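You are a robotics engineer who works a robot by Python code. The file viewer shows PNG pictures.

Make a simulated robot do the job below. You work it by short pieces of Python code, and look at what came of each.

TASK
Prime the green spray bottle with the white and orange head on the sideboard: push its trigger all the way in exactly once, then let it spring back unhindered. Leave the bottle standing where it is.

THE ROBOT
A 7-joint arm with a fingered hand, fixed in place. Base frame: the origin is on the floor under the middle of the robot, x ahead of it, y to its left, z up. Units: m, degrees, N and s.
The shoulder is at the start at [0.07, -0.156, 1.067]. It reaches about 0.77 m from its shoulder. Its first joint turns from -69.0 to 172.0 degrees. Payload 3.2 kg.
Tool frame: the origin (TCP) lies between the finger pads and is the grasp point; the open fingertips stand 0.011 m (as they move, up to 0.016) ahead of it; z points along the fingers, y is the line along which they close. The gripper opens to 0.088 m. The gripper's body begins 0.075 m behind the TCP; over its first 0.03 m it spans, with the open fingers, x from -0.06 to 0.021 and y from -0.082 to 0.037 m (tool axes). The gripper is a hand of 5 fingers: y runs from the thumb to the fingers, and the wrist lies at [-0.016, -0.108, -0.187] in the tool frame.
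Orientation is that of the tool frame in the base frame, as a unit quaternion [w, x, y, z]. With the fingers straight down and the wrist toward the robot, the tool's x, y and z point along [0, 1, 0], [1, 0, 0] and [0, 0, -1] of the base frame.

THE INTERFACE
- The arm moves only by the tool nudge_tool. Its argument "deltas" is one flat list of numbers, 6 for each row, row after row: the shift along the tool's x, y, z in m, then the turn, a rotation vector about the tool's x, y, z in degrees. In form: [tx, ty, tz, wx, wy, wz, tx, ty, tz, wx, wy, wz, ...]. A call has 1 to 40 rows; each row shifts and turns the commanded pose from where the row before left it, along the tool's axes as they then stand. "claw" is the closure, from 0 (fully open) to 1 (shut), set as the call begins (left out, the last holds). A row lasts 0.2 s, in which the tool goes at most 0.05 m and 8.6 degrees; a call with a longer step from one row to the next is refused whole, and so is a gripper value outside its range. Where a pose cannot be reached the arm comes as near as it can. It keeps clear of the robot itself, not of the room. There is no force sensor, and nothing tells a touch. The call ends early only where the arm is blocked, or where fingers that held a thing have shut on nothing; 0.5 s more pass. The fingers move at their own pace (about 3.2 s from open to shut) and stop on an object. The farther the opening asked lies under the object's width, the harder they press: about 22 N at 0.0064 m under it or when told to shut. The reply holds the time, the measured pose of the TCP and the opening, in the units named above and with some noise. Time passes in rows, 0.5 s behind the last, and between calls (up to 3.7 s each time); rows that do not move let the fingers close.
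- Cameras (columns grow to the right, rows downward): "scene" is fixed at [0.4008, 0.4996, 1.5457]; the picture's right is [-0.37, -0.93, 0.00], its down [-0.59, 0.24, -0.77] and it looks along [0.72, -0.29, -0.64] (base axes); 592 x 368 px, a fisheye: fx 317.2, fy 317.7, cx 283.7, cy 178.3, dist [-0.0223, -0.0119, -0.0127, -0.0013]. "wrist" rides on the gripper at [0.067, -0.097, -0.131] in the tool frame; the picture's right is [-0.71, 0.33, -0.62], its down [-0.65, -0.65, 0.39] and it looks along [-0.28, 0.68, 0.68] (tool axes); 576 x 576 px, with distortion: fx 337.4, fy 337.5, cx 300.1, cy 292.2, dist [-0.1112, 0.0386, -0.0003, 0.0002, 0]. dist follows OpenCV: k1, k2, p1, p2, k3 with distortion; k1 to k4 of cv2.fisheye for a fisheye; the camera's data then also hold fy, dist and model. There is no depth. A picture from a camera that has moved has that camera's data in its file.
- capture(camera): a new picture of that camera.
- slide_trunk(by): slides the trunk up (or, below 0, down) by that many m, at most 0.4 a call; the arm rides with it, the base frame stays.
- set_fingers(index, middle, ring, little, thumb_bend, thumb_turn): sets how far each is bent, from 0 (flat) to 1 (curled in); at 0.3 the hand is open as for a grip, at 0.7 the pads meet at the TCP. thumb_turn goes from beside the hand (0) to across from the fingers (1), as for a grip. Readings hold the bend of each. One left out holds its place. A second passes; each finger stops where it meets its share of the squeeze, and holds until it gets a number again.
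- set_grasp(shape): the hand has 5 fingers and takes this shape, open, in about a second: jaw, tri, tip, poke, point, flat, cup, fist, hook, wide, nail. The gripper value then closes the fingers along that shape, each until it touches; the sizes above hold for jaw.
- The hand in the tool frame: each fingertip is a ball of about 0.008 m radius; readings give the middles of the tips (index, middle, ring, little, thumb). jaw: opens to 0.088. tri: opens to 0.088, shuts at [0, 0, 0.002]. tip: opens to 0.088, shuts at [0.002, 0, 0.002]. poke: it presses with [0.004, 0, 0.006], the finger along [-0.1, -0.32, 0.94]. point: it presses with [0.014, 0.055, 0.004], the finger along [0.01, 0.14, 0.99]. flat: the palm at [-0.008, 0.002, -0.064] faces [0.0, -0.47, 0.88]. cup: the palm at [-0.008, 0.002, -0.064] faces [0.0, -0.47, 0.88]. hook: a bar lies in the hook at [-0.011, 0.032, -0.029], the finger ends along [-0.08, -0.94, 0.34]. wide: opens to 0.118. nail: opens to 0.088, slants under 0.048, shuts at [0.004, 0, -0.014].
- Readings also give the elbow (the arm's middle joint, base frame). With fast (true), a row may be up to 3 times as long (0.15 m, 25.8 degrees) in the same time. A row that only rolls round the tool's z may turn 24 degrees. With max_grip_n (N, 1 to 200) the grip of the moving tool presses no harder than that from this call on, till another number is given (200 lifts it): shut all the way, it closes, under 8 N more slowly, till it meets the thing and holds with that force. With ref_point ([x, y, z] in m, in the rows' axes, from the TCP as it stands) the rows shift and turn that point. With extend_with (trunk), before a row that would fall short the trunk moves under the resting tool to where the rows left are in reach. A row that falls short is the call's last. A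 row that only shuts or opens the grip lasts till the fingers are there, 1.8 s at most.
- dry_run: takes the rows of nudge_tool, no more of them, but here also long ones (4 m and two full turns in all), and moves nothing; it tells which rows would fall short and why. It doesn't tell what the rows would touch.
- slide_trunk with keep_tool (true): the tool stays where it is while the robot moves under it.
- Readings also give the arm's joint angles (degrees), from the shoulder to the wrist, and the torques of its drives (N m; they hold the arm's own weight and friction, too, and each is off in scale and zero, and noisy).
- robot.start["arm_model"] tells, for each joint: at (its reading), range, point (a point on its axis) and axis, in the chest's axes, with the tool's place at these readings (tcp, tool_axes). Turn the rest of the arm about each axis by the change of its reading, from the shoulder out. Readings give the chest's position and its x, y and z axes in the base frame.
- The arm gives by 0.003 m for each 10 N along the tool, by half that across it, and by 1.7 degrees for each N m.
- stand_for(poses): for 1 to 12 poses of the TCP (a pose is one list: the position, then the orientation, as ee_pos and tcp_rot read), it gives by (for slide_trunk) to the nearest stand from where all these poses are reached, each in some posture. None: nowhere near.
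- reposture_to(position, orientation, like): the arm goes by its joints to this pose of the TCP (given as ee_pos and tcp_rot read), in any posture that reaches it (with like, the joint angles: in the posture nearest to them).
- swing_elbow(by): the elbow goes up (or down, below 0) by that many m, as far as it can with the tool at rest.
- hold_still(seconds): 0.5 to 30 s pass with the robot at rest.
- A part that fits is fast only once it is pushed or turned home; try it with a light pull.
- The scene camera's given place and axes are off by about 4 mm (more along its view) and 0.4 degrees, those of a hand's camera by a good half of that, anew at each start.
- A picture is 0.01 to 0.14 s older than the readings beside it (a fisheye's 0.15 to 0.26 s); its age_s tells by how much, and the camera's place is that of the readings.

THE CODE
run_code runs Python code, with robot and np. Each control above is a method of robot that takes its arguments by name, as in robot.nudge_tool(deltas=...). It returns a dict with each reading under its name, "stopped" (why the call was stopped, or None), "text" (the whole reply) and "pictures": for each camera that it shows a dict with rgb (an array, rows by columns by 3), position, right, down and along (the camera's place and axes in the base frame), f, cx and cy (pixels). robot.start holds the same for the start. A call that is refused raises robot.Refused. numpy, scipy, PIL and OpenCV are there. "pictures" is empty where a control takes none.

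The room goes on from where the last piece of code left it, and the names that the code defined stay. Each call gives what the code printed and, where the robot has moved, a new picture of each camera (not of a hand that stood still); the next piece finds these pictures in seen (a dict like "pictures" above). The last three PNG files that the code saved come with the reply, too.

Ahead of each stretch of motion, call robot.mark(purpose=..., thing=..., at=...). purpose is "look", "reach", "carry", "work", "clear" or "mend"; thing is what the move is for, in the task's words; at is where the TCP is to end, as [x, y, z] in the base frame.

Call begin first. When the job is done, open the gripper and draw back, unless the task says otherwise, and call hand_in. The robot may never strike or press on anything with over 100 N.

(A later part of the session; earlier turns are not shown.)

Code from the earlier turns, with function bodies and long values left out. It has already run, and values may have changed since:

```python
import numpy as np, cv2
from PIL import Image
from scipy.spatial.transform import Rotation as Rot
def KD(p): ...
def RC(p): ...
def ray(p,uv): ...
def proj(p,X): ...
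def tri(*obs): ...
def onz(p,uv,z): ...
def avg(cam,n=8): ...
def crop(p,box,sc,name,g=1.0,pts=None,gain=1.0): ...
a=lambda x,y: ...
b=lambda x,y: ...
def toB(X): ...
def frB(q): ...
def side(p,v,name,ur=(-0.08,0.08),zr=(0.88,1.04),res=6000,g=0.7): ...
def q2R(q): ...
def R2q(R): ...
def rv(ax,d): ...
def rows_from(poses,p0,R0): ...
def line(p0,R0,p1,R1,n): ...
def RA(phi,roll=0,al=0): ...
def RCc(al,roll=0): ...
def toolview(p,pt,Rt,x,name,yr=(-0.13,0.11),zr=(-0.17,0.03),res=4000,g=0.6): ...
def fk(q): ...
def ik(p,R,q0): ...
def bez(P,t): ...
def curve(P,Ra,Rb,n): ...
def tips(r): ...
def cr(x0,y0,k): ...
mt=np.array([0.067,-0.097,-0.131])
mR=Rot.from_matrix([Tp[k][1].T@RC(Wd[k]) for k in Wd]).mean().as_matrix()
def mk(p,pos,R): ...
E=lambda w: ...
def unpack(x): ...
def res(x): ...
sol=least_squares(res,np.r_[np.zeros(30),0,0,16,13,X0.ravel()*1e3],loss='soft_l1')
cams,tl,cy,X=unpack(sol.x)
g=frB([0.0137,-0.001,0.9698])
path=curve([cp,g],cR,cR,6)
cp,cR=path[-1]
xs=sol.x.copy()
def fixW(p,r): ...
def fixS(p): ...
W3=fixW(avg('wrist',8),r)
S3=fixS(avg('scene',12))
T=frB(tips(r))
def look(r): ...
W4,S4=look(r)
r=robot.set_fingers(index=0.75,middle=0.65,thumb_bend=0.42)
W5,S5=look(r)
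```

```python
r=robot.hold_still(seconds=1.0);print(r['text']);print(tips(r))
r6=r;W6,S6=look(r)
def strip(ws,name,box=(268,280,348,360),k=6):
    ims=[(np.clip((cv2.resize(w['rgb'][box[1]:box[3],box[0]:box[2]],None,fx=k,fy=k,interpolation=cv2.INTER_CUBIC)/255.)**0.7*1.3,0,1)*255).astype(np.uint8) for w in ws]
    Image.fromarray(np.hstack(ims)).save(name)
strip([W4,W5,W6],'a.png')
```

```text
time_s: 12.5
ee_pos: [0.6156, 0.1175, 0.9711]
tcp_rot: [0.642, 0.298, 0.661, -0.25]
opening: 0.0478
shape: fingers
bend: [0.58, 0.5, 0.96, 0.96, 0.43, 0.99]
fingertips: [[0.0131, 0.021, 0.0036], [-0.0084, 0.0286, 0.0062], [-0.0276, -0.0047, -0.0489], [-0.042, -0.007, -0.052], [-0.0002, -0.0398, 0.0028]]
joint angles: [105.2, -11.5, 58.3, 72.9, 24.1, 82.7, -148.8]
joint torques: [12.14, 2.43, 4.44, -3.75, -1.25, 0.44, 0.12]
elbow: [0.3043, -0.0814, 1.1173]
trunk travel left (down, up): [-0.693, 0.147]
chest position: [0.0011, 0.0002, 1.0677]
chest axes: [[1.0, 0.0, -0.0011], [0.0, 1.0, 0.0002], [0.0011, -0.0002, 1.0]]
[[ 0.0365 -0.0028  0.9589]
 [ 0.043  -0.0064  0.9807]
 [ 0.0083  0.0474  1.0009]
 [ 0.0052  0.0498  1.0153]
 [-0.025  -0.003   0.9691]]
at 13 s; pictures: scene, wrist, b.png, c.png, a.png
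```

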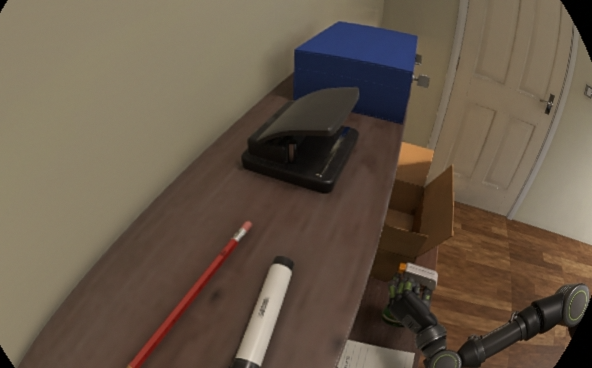

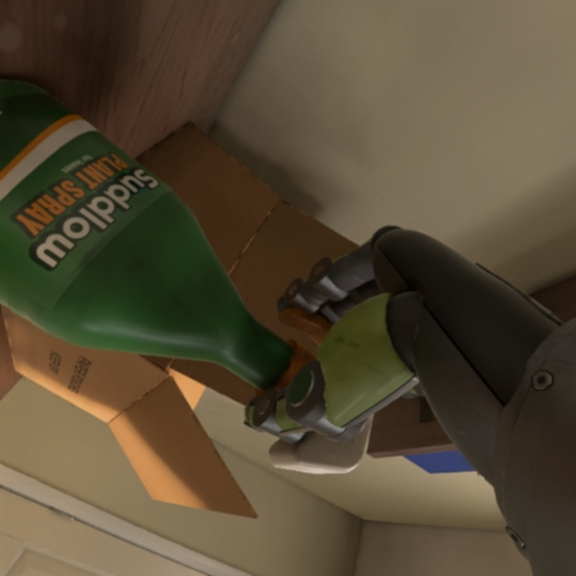

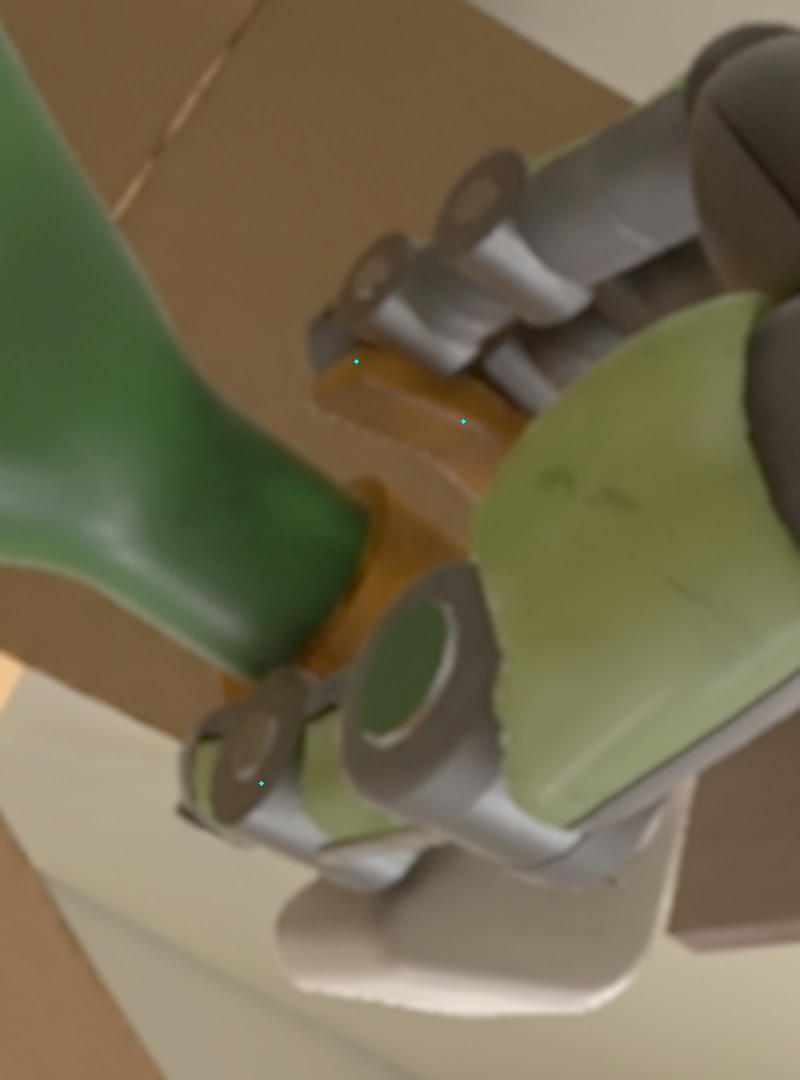

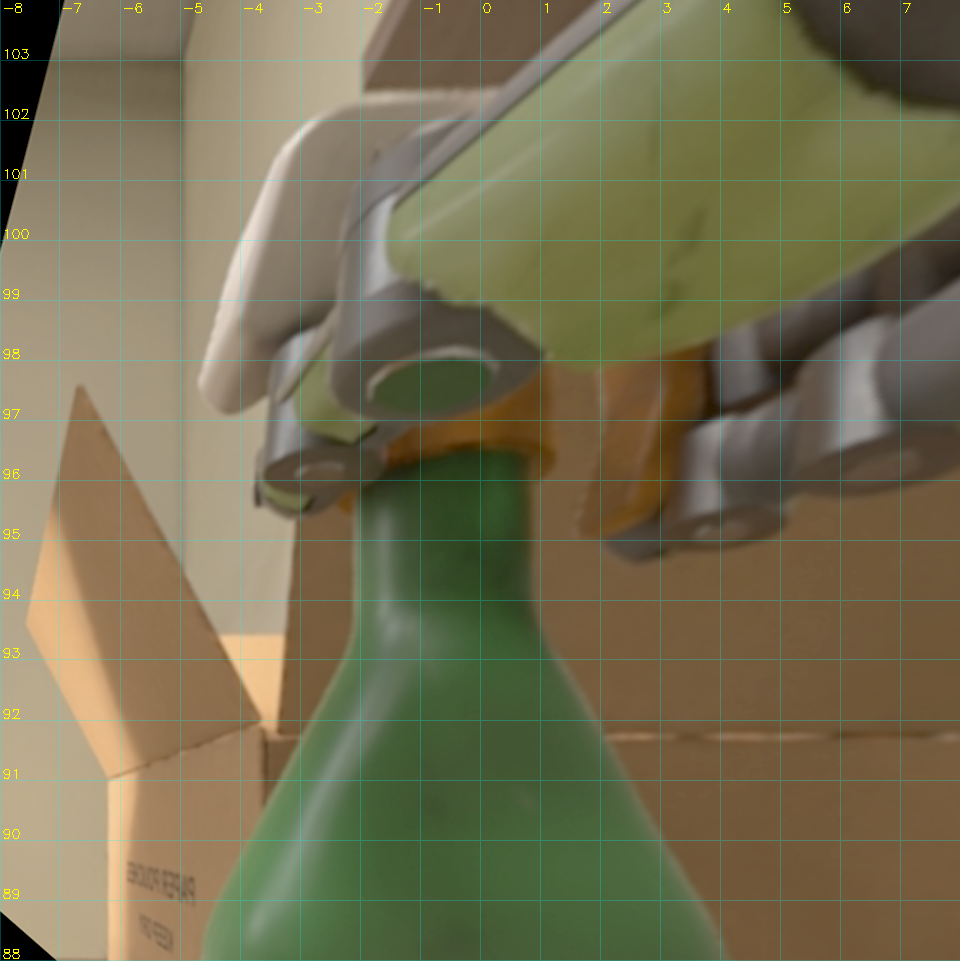

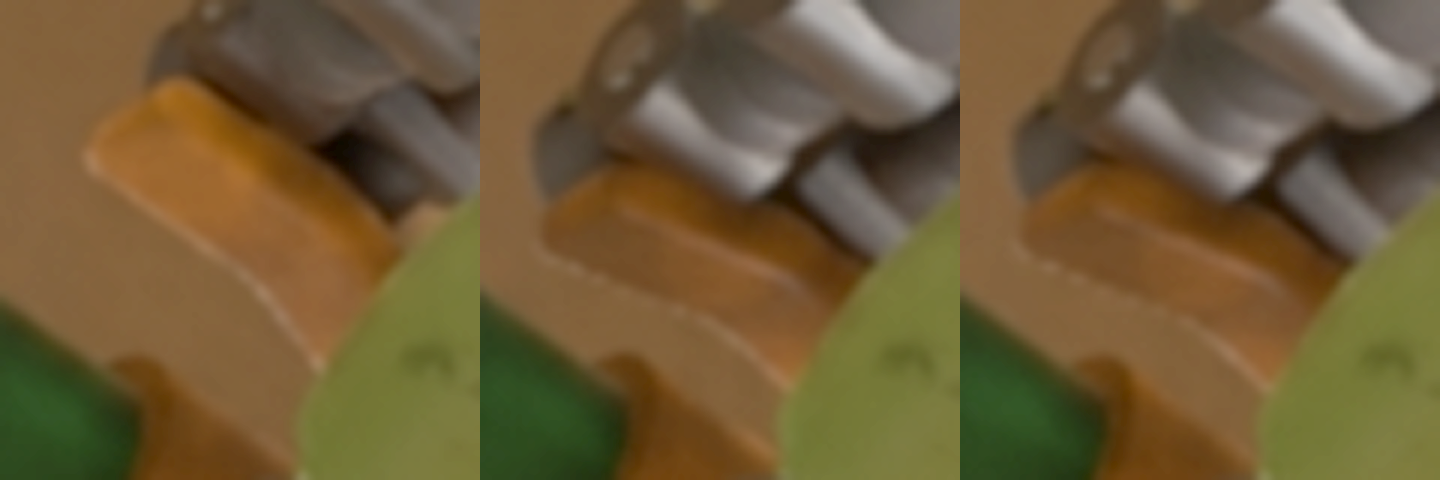

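```python
r=robot.set_fingers(thumb_bend=0.47);print(r['text']);print(tips(r))
r7=r;W7,S7=look(r)
strip([W4,W6,W7],'a.png')
```

```text
time_s: 13.4
ee_pos: [0.6153, 0.1175, 0.9711]
tcp_rot: [0.641, 0.297, 0.662, -0.251]
opening: 0.0425
shape: fingers
bend: [0.58, 0.48, 0.96, 0.96, 0.53, 0.99]
fingertips: [[0.0133, 0.0217, 0.0034], [-0.0086, 0.0297, 0.0058], [-0.0276, -0.0047, -0.0489], [-0.042, -0.007, -0.052], [0.0013, -0.0351, 0.0027]]
joint angles: [105.2, -11.5, 58.3, 73.0, 24.1, 82.7, -148.9]
joint torques: [12.63, 2.87, 4.61, -3.72, -1.3, 0.35, 0.15]
elbow: [0.3043, -0.0814, 1.1173]
trunk travel left (down, up): [-0.693, 0.147]
chest position: [0.001, 0.0002, 1.0677]
chest axes: [[1.0, 0.0, -0.0009], [0.0, 1.0, 0.0002], [0.0009, -0.0002, 1.0]]
[[ 0.0369 -0.0023  0.9587]
 [ 0.0439 -0.0058  0.9808]
 [ 0.0082  0.0476  1.001 ]
 [ 0.0051  0.0499  1.0154]
 [-0.0204 -0.0026  0.968 ]]
at 13 s; pictures: scene, wrist, b.png, c.png, a.png
```

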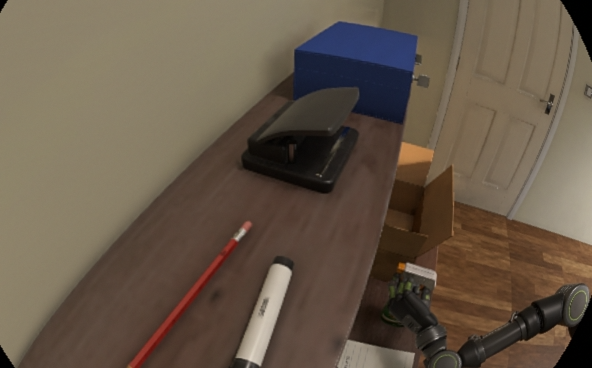

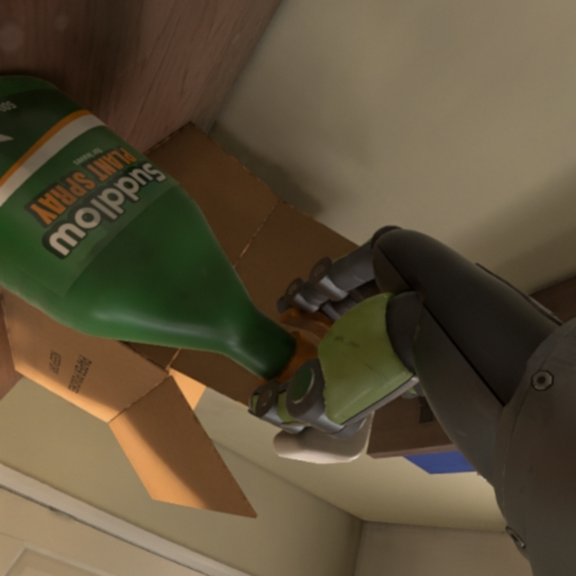

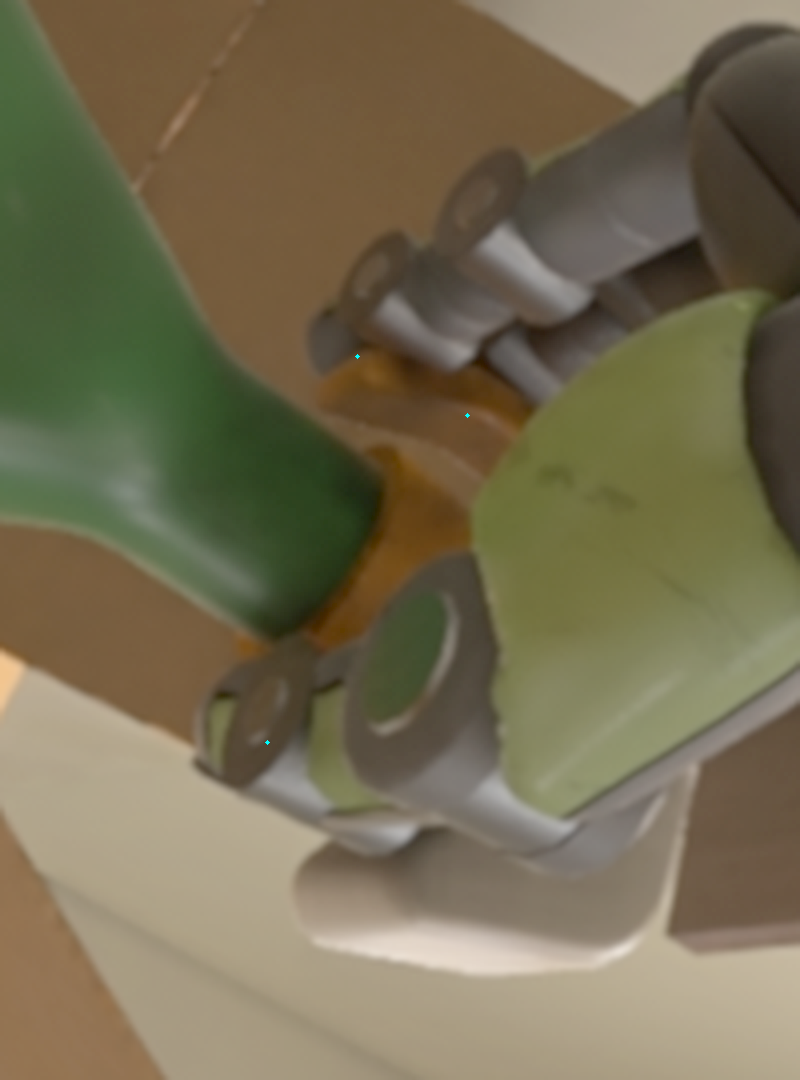

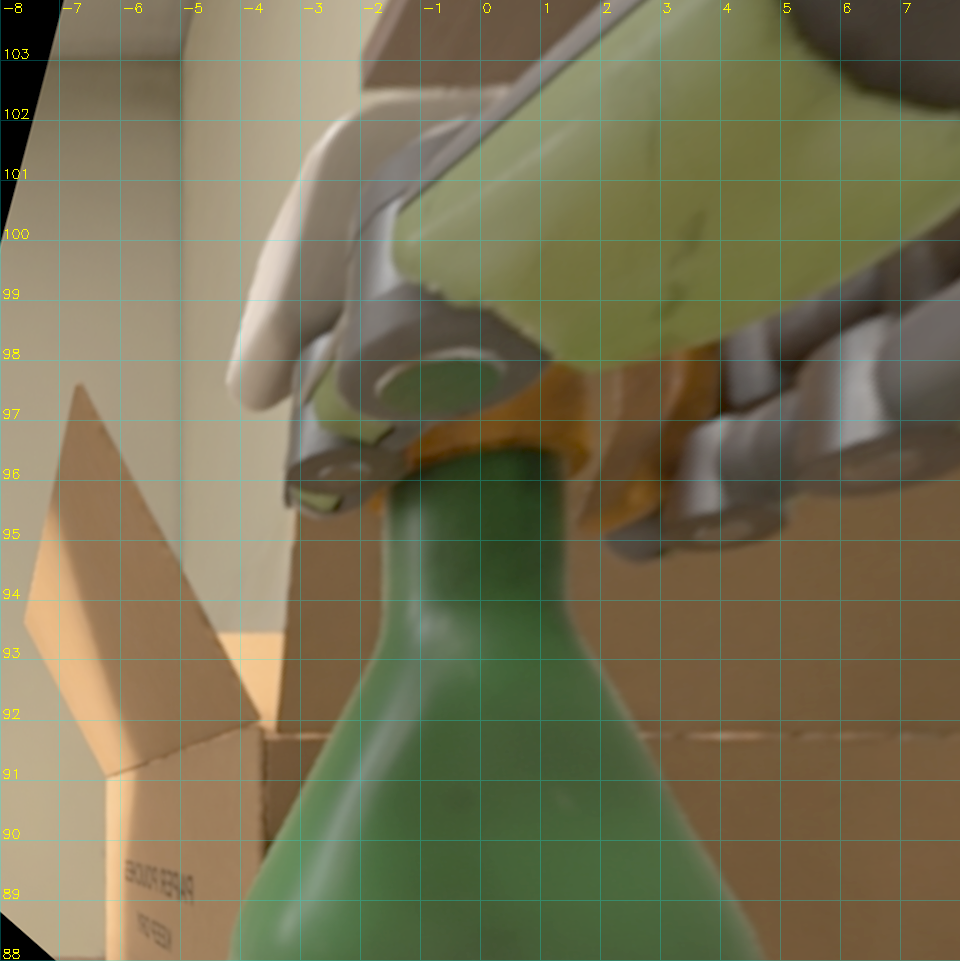

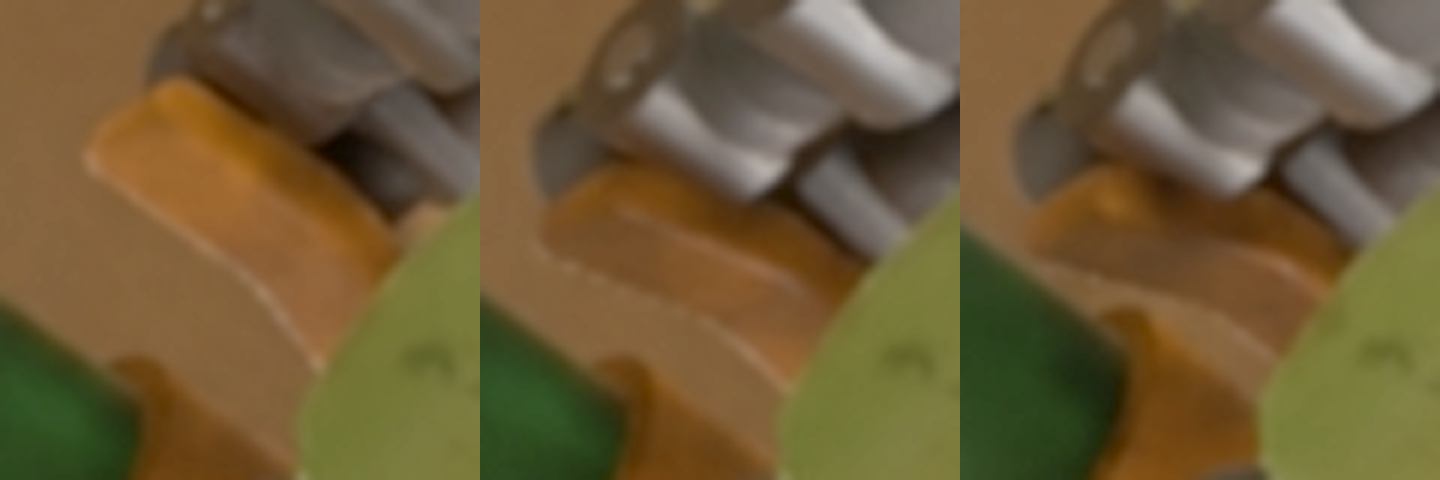

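```python
r=robot.set_fingers(thumb_bend=0.51);print(r['text']);print(tips(r))
r8=r;W8,S8=look(r)
strip([W6,W7,W8],'a.png')
```

```text
time_s: 14.6
ee_pos: [0.6152, 0.1174, 0.9712]
tcp_rot: [0.642, 0.299, 0.661, -0.25]
opening: 0.0538
shape: fingers
bend: [0.52, 0.47, 0.96, 0.96, 0.44, 0.99]
fingertips: [[0.0138, 0.0257, 0.0023], [-0.009, 0.0306, 0.0058], [-0.0276, -0.0047, -0.0489], [-0.042, -0.007, -0.052], [0.0001, -0.0412, 0.0024]]
joint angles: [105.2, -11.5, 58.3, 73.0, 24.0, 82.8, -148.7]
joint torques: [12.27, 2.36, 4.42, -3.97, -1.11, 0.34, 0.07]
elbow: [0.3043, -0.0814, 1.1173]
trunk travel left (down, up): [-0.693, 0.147]
chest position: [0.0008, 0.0002, 1.0677]
chest axes: [[1.0, -0.0001, -0.0008], [0.0001, 1.0, 0.0002], [0.0008, -0.0002, 1.0]]
[[ 0.0408 -0.0012  0.9587]
 [ 0.0445 -0.0059  0.9815]
 [ 0.0079  0.0476  1.001 ]
 [ 0.0049  0.05    1.0154]
 [-0.0267 -0.0023  0.9688]]
at 15 s; pictures: scene, wrist, b.png, c.png, a.png
```

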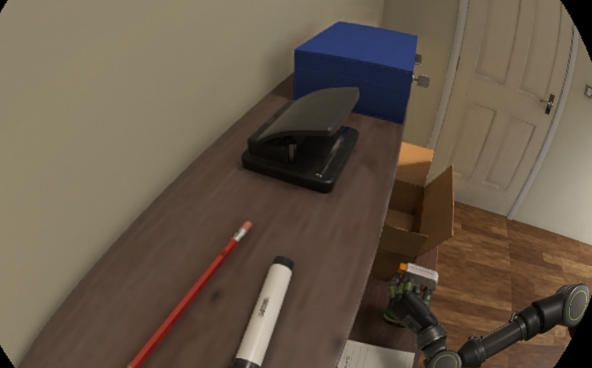

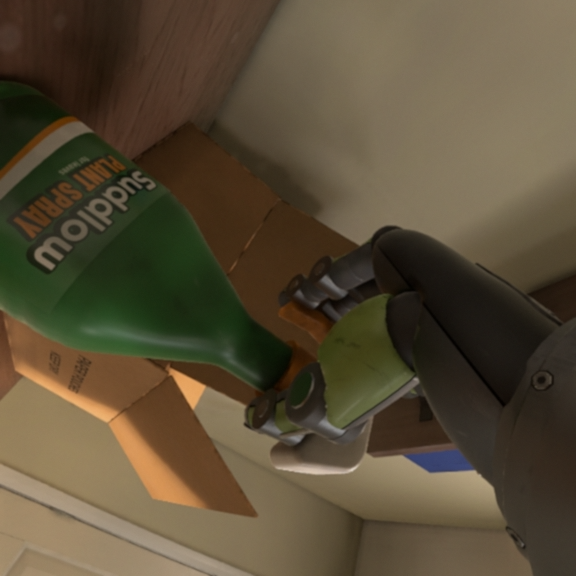

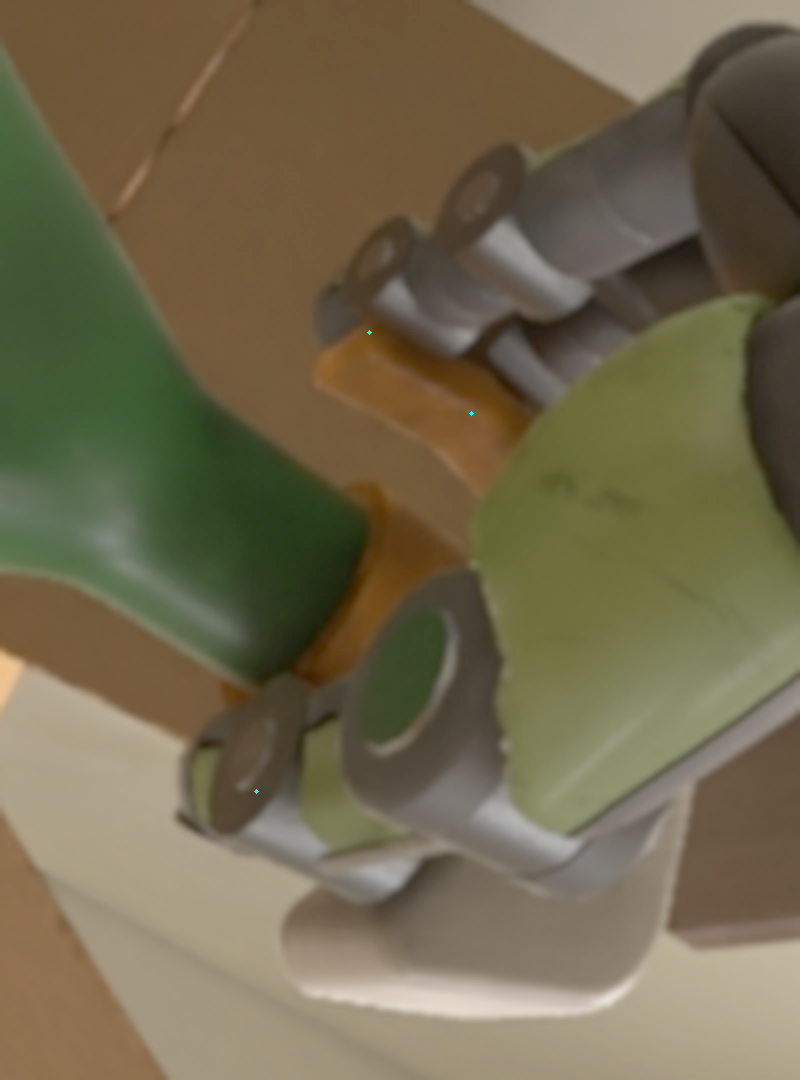

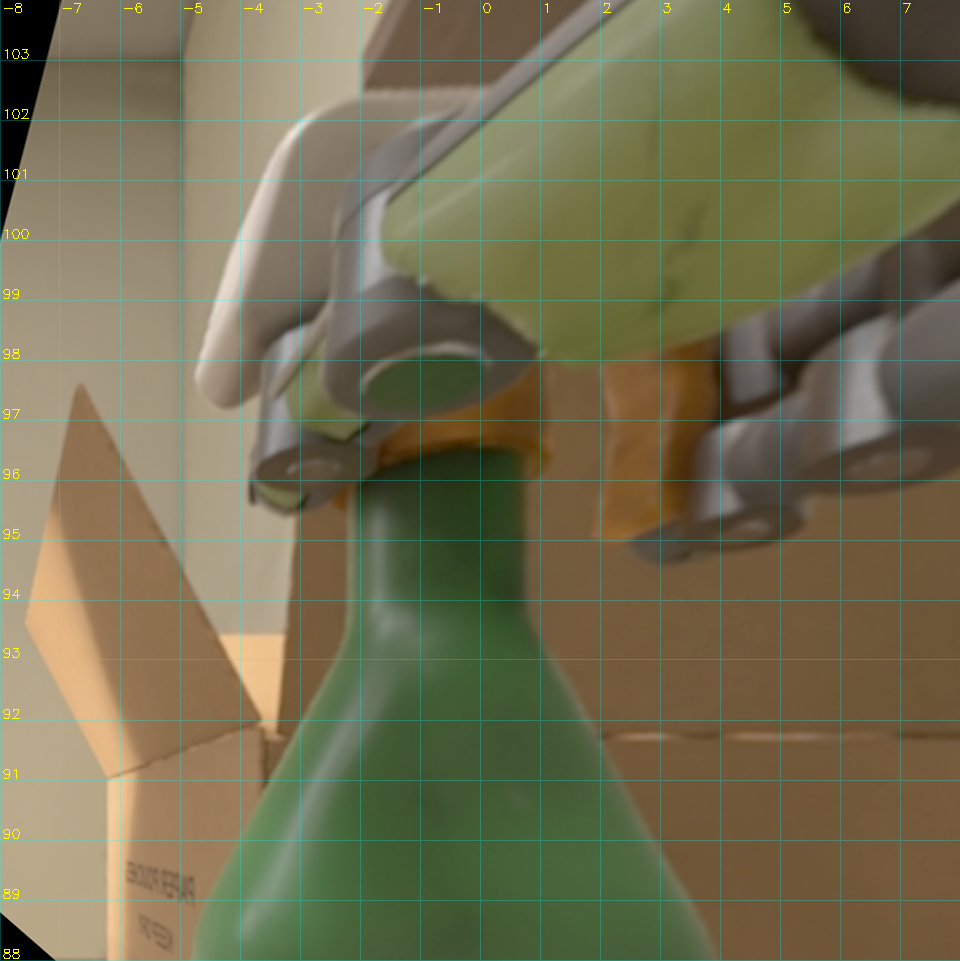

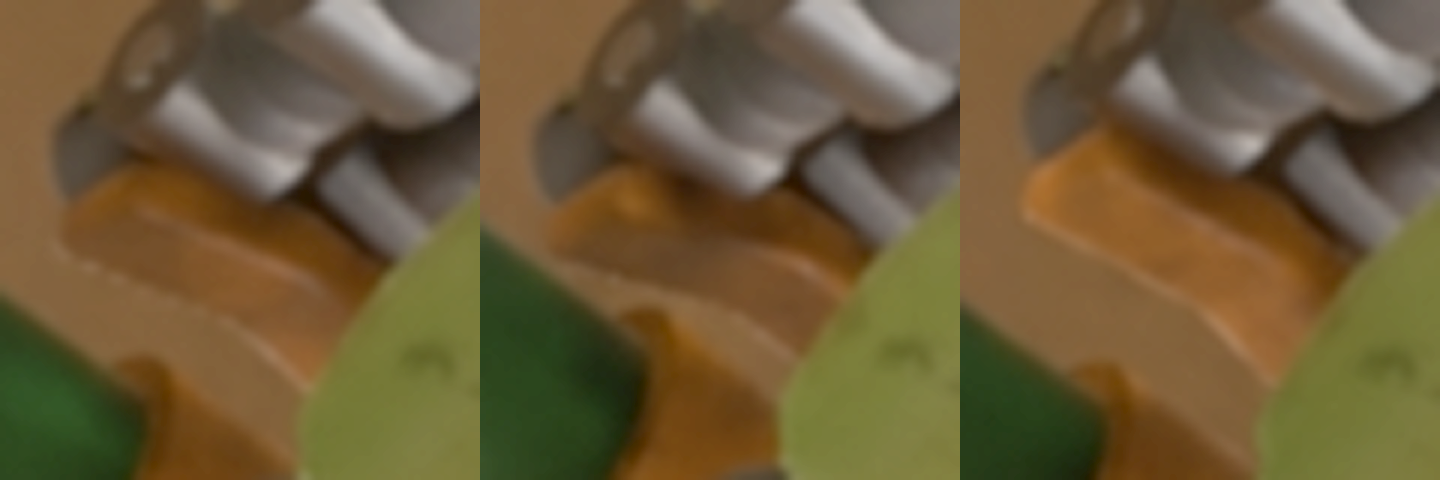

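```python
def warp(p,v,ur,zr,res):
    us=np.arange(ur[0],ur[1],1/res);zs=np.arange(zr[1],zr[0],-1/res)
    uu,zz=np.meshgrid(us,zs);Xw=frB(np.stack([uu,0*uu+v,zz],-1)).reshape(-1,3)
    m=proj(W3,Xw).reshape(*uu.shape,2).astype(np.float32)
    return (np.clip((cv2.remap(p['rgb'],m[...,0],m[...,1],cv2.INTER_CUBIC)/255.)**.8*1.7,0,1)*255).astype(np.uint8)
def grid(ws,name):
    ims=[warp(w,-0.005,(0.01,0.06),(0.95,0.99),10000) for w in ws]
    Image.fromarray(np.vstack([np.hstack(ims[i:i+2]) for i in range(0,len(ims),2)])).save(name)
grid([W3,W6,W7,W8],'a.png')
strip([W3,W7,W8],'b.png',(0,60,240,370),2)
strip([S3,S6,S7,S8],'c.png',(378,255,442,332),6)
```

```text
at 15 s; pictures: a.png, b.png, c.png
```

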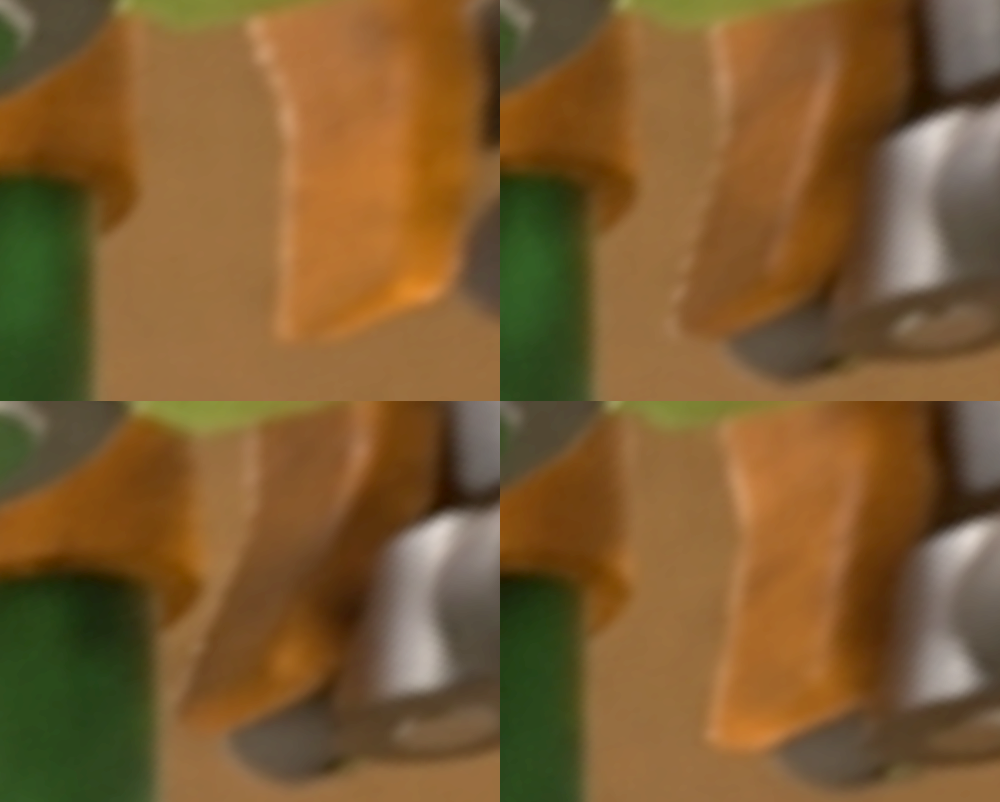

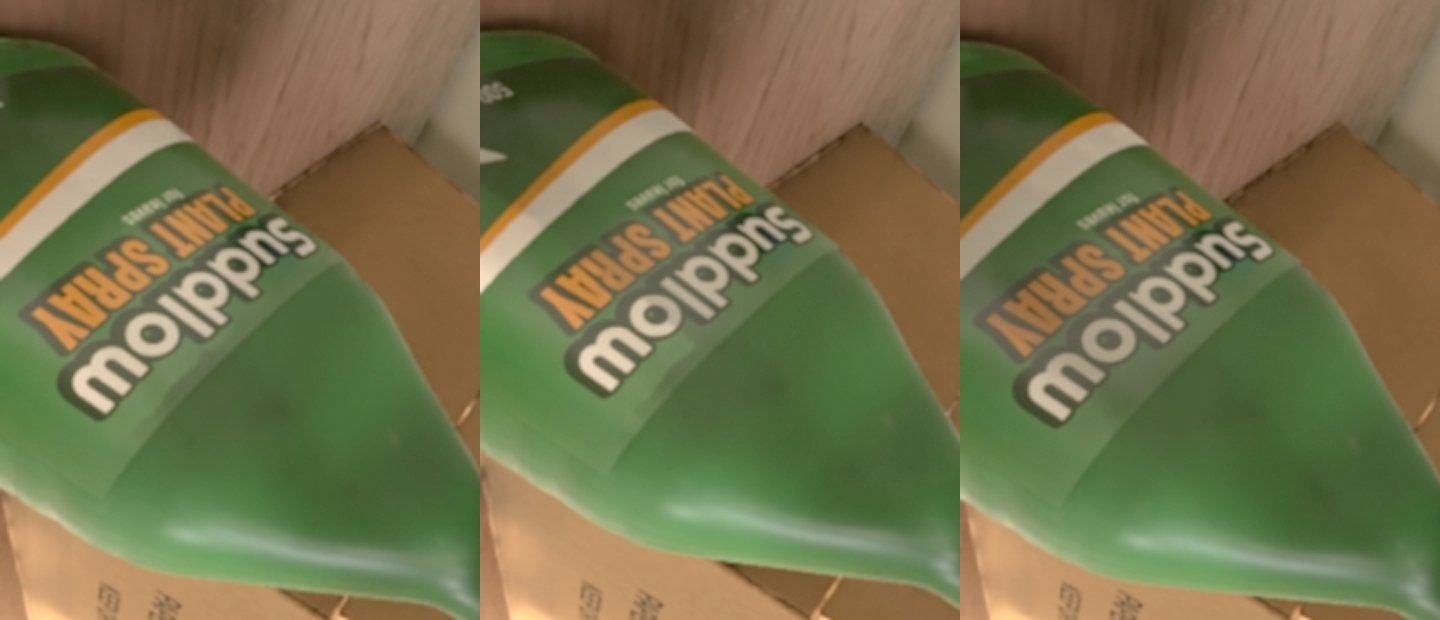

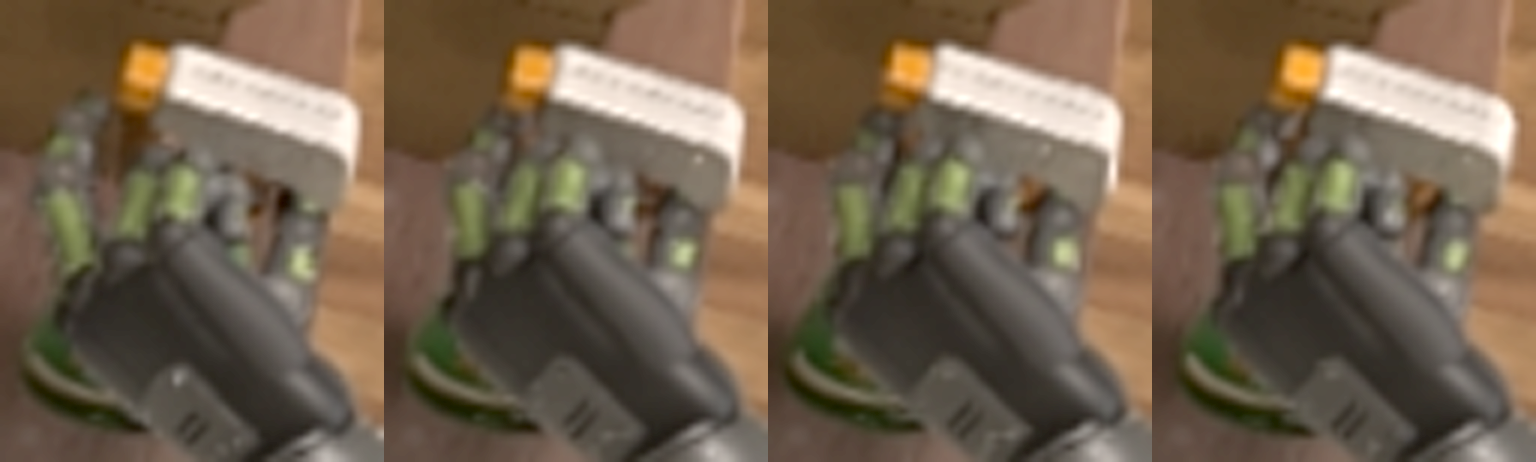

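```python
r=robot.set_fingers(index=0.9,middle=0.85,thumb_bend=0.52);print(r['text']);print(tips(r))
r9=r;W9,S9=look(r)
grid([W3,W6,W7,W9],'a.png')
```

```text
time_s: 16.2
ee_pos: [0.6159, 0.1177, 0.9709]
tcp_rot: [0.641, 0.296, 0.662, -0.251]
opening: 0.05
shape: fingers
bend: [0.55, 0.49, 0.96, 0.96, 0.4, 0.99]
fingertips: [[0.0113, 0.0239, 0.0027], [-0.0103, 0.0288, 0.0064], [-0.0276, -0.0047, -0.0489], [-0.042, -0.007, -0.052], [-0.0003, -0.0396, 0.0022]]
joint angles: [105.2, -11.6, 58.3, 72.8, 24.2, 82.7, -149.0]
joint torques: [13.8, 2.11, 5.03, -4.51, -1.63, 0.6, 0.06]
elbow: [0.3021, -0.0817, 1.1119]
trunk travel left (down, up): [-0.693, 0.147]
chest position: [0.0014, 0.0003, 1.0677]
chest axes: [[1.0, 0.0, -0.0013], [0.0, 1.0, 0.0001], [0.0013, -0.0001, 1.0]]
[[ 0.0396 -0.002   0.9606]
 [ 0.0435 -0.0068  0.9822]
 [ 0.0087  0.0473  1.0008]
 [ 0.0057  0.0497  1.0152]
 [-0.0244 -0.0025  0.9692]]
at 16 s; pictures: scene, wrist, b.png, c.png, a.png
```

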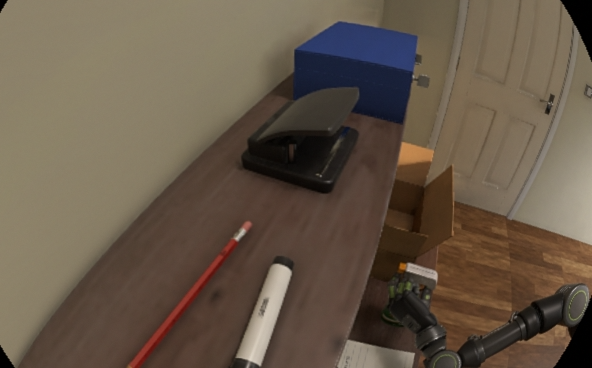

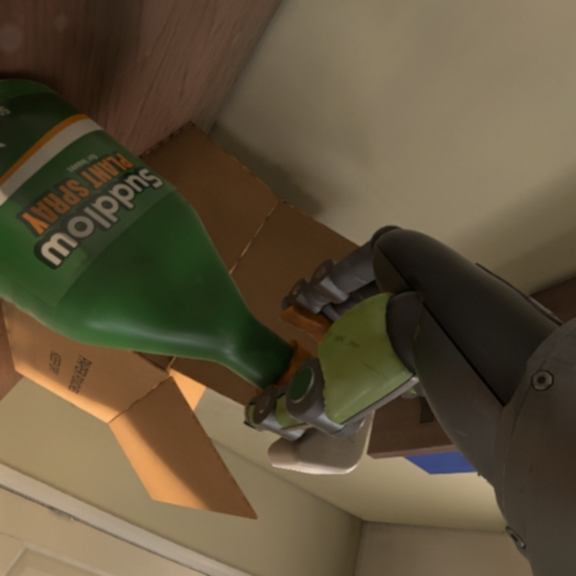

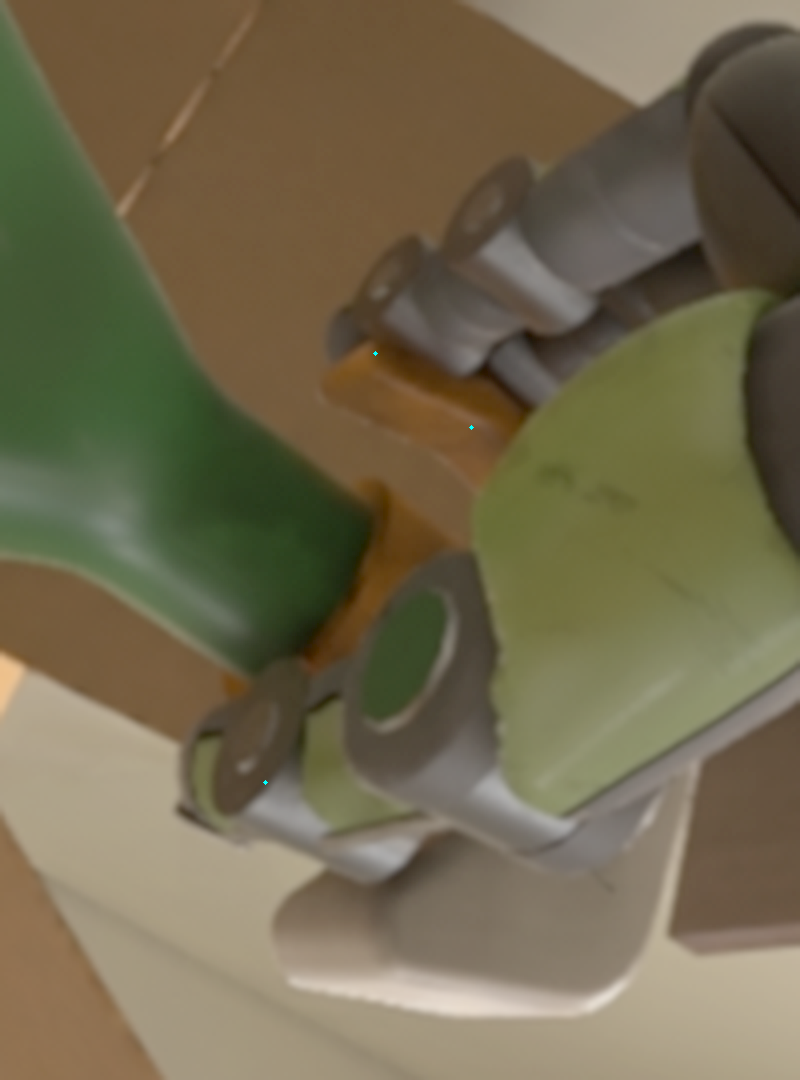

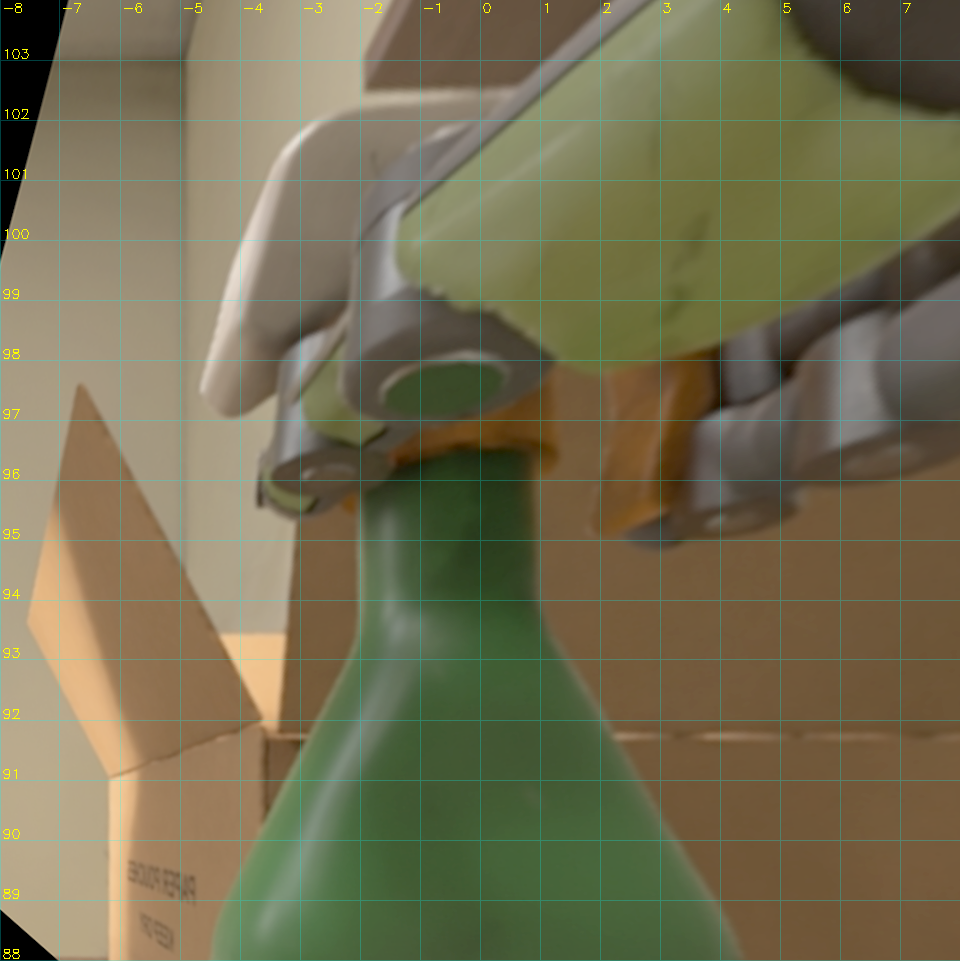

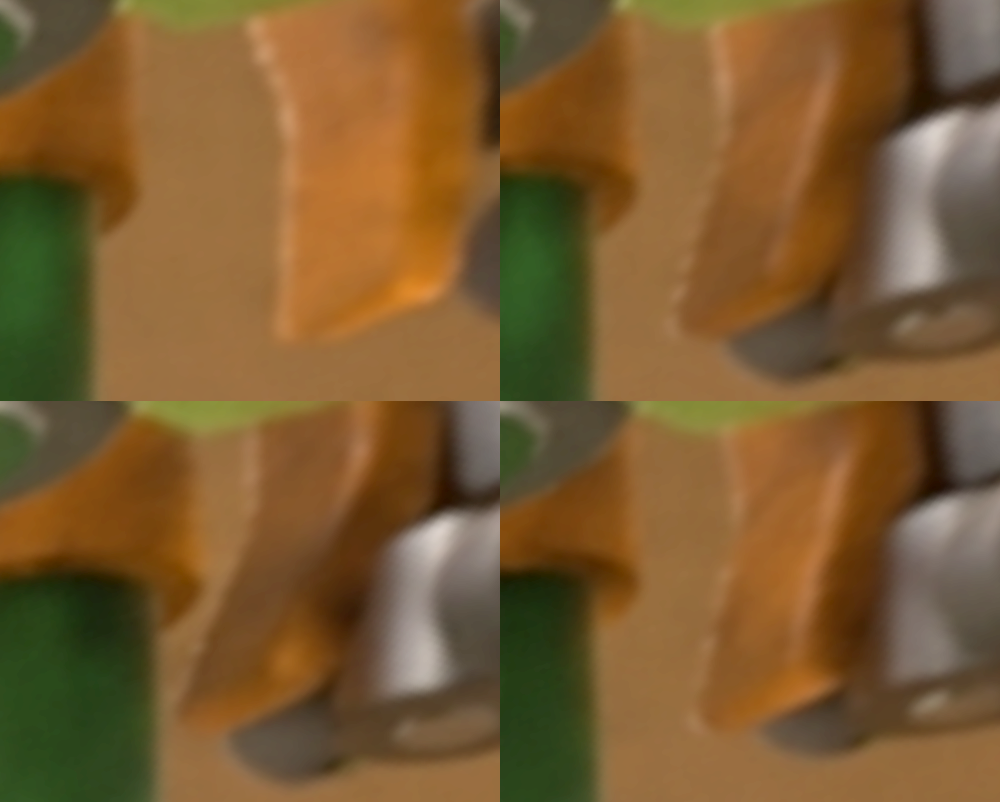

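```python
r=robot.set_fingers(thumb_bend=0.62);print(r['text']);print(tips(r))
r10=r;W10,S10=look(r)
grid([W3,W7,W9,W10],'a.png')
```

```text
time_s: 17.0
ee_pos: [0.6154, 0.1176, 0.9715]
tcp_rot: [0.641, 0.297, 0.662, -0.249]
opening: 0.051
shape: fingers
bend: [0.55, 0.5, 0.96, 0.96, 0.41, 0.98]
fingertips: [[0.0113, 0.0239, 0.0027], [-0.0099, 0.028, 0.0055], [-0.0276, -0.0047, -0.0489], [-0.042, -0.007, -0.052], [-0.0003, -0.042, 0.003]]
joint angles: [105.3, -11.4, 58.3, 73.1, 24.1, 82.8, -148.8]
joint torques: [12.81, 2.72, 4.64, -3.95, -1.48, 0.67, 0.06]
elbow: [0.3038, -0.0842, 1.1176]
trunk travel left (down, up): [-0.693, 0.147]
chest position: [0.0014, 0.0004, 1.0677]
chest axes: [[1.0, 0.0, -0.0013], [0.0, 1.0, 0.0], [0.0013, 0.0, 1.0]]
[[ 0.0392 -0.0016  0.9613]
 [ 0.0422 -0.0056  0.9825]
 [ 0.0081  0.0476  1.0014]
 [ 0.005   0.0499  1.0158]
 [-0.0272 -0.0031  0.9695]]
at 17 s; pictures: scene, wrist, b.png, c.png, a.png
```

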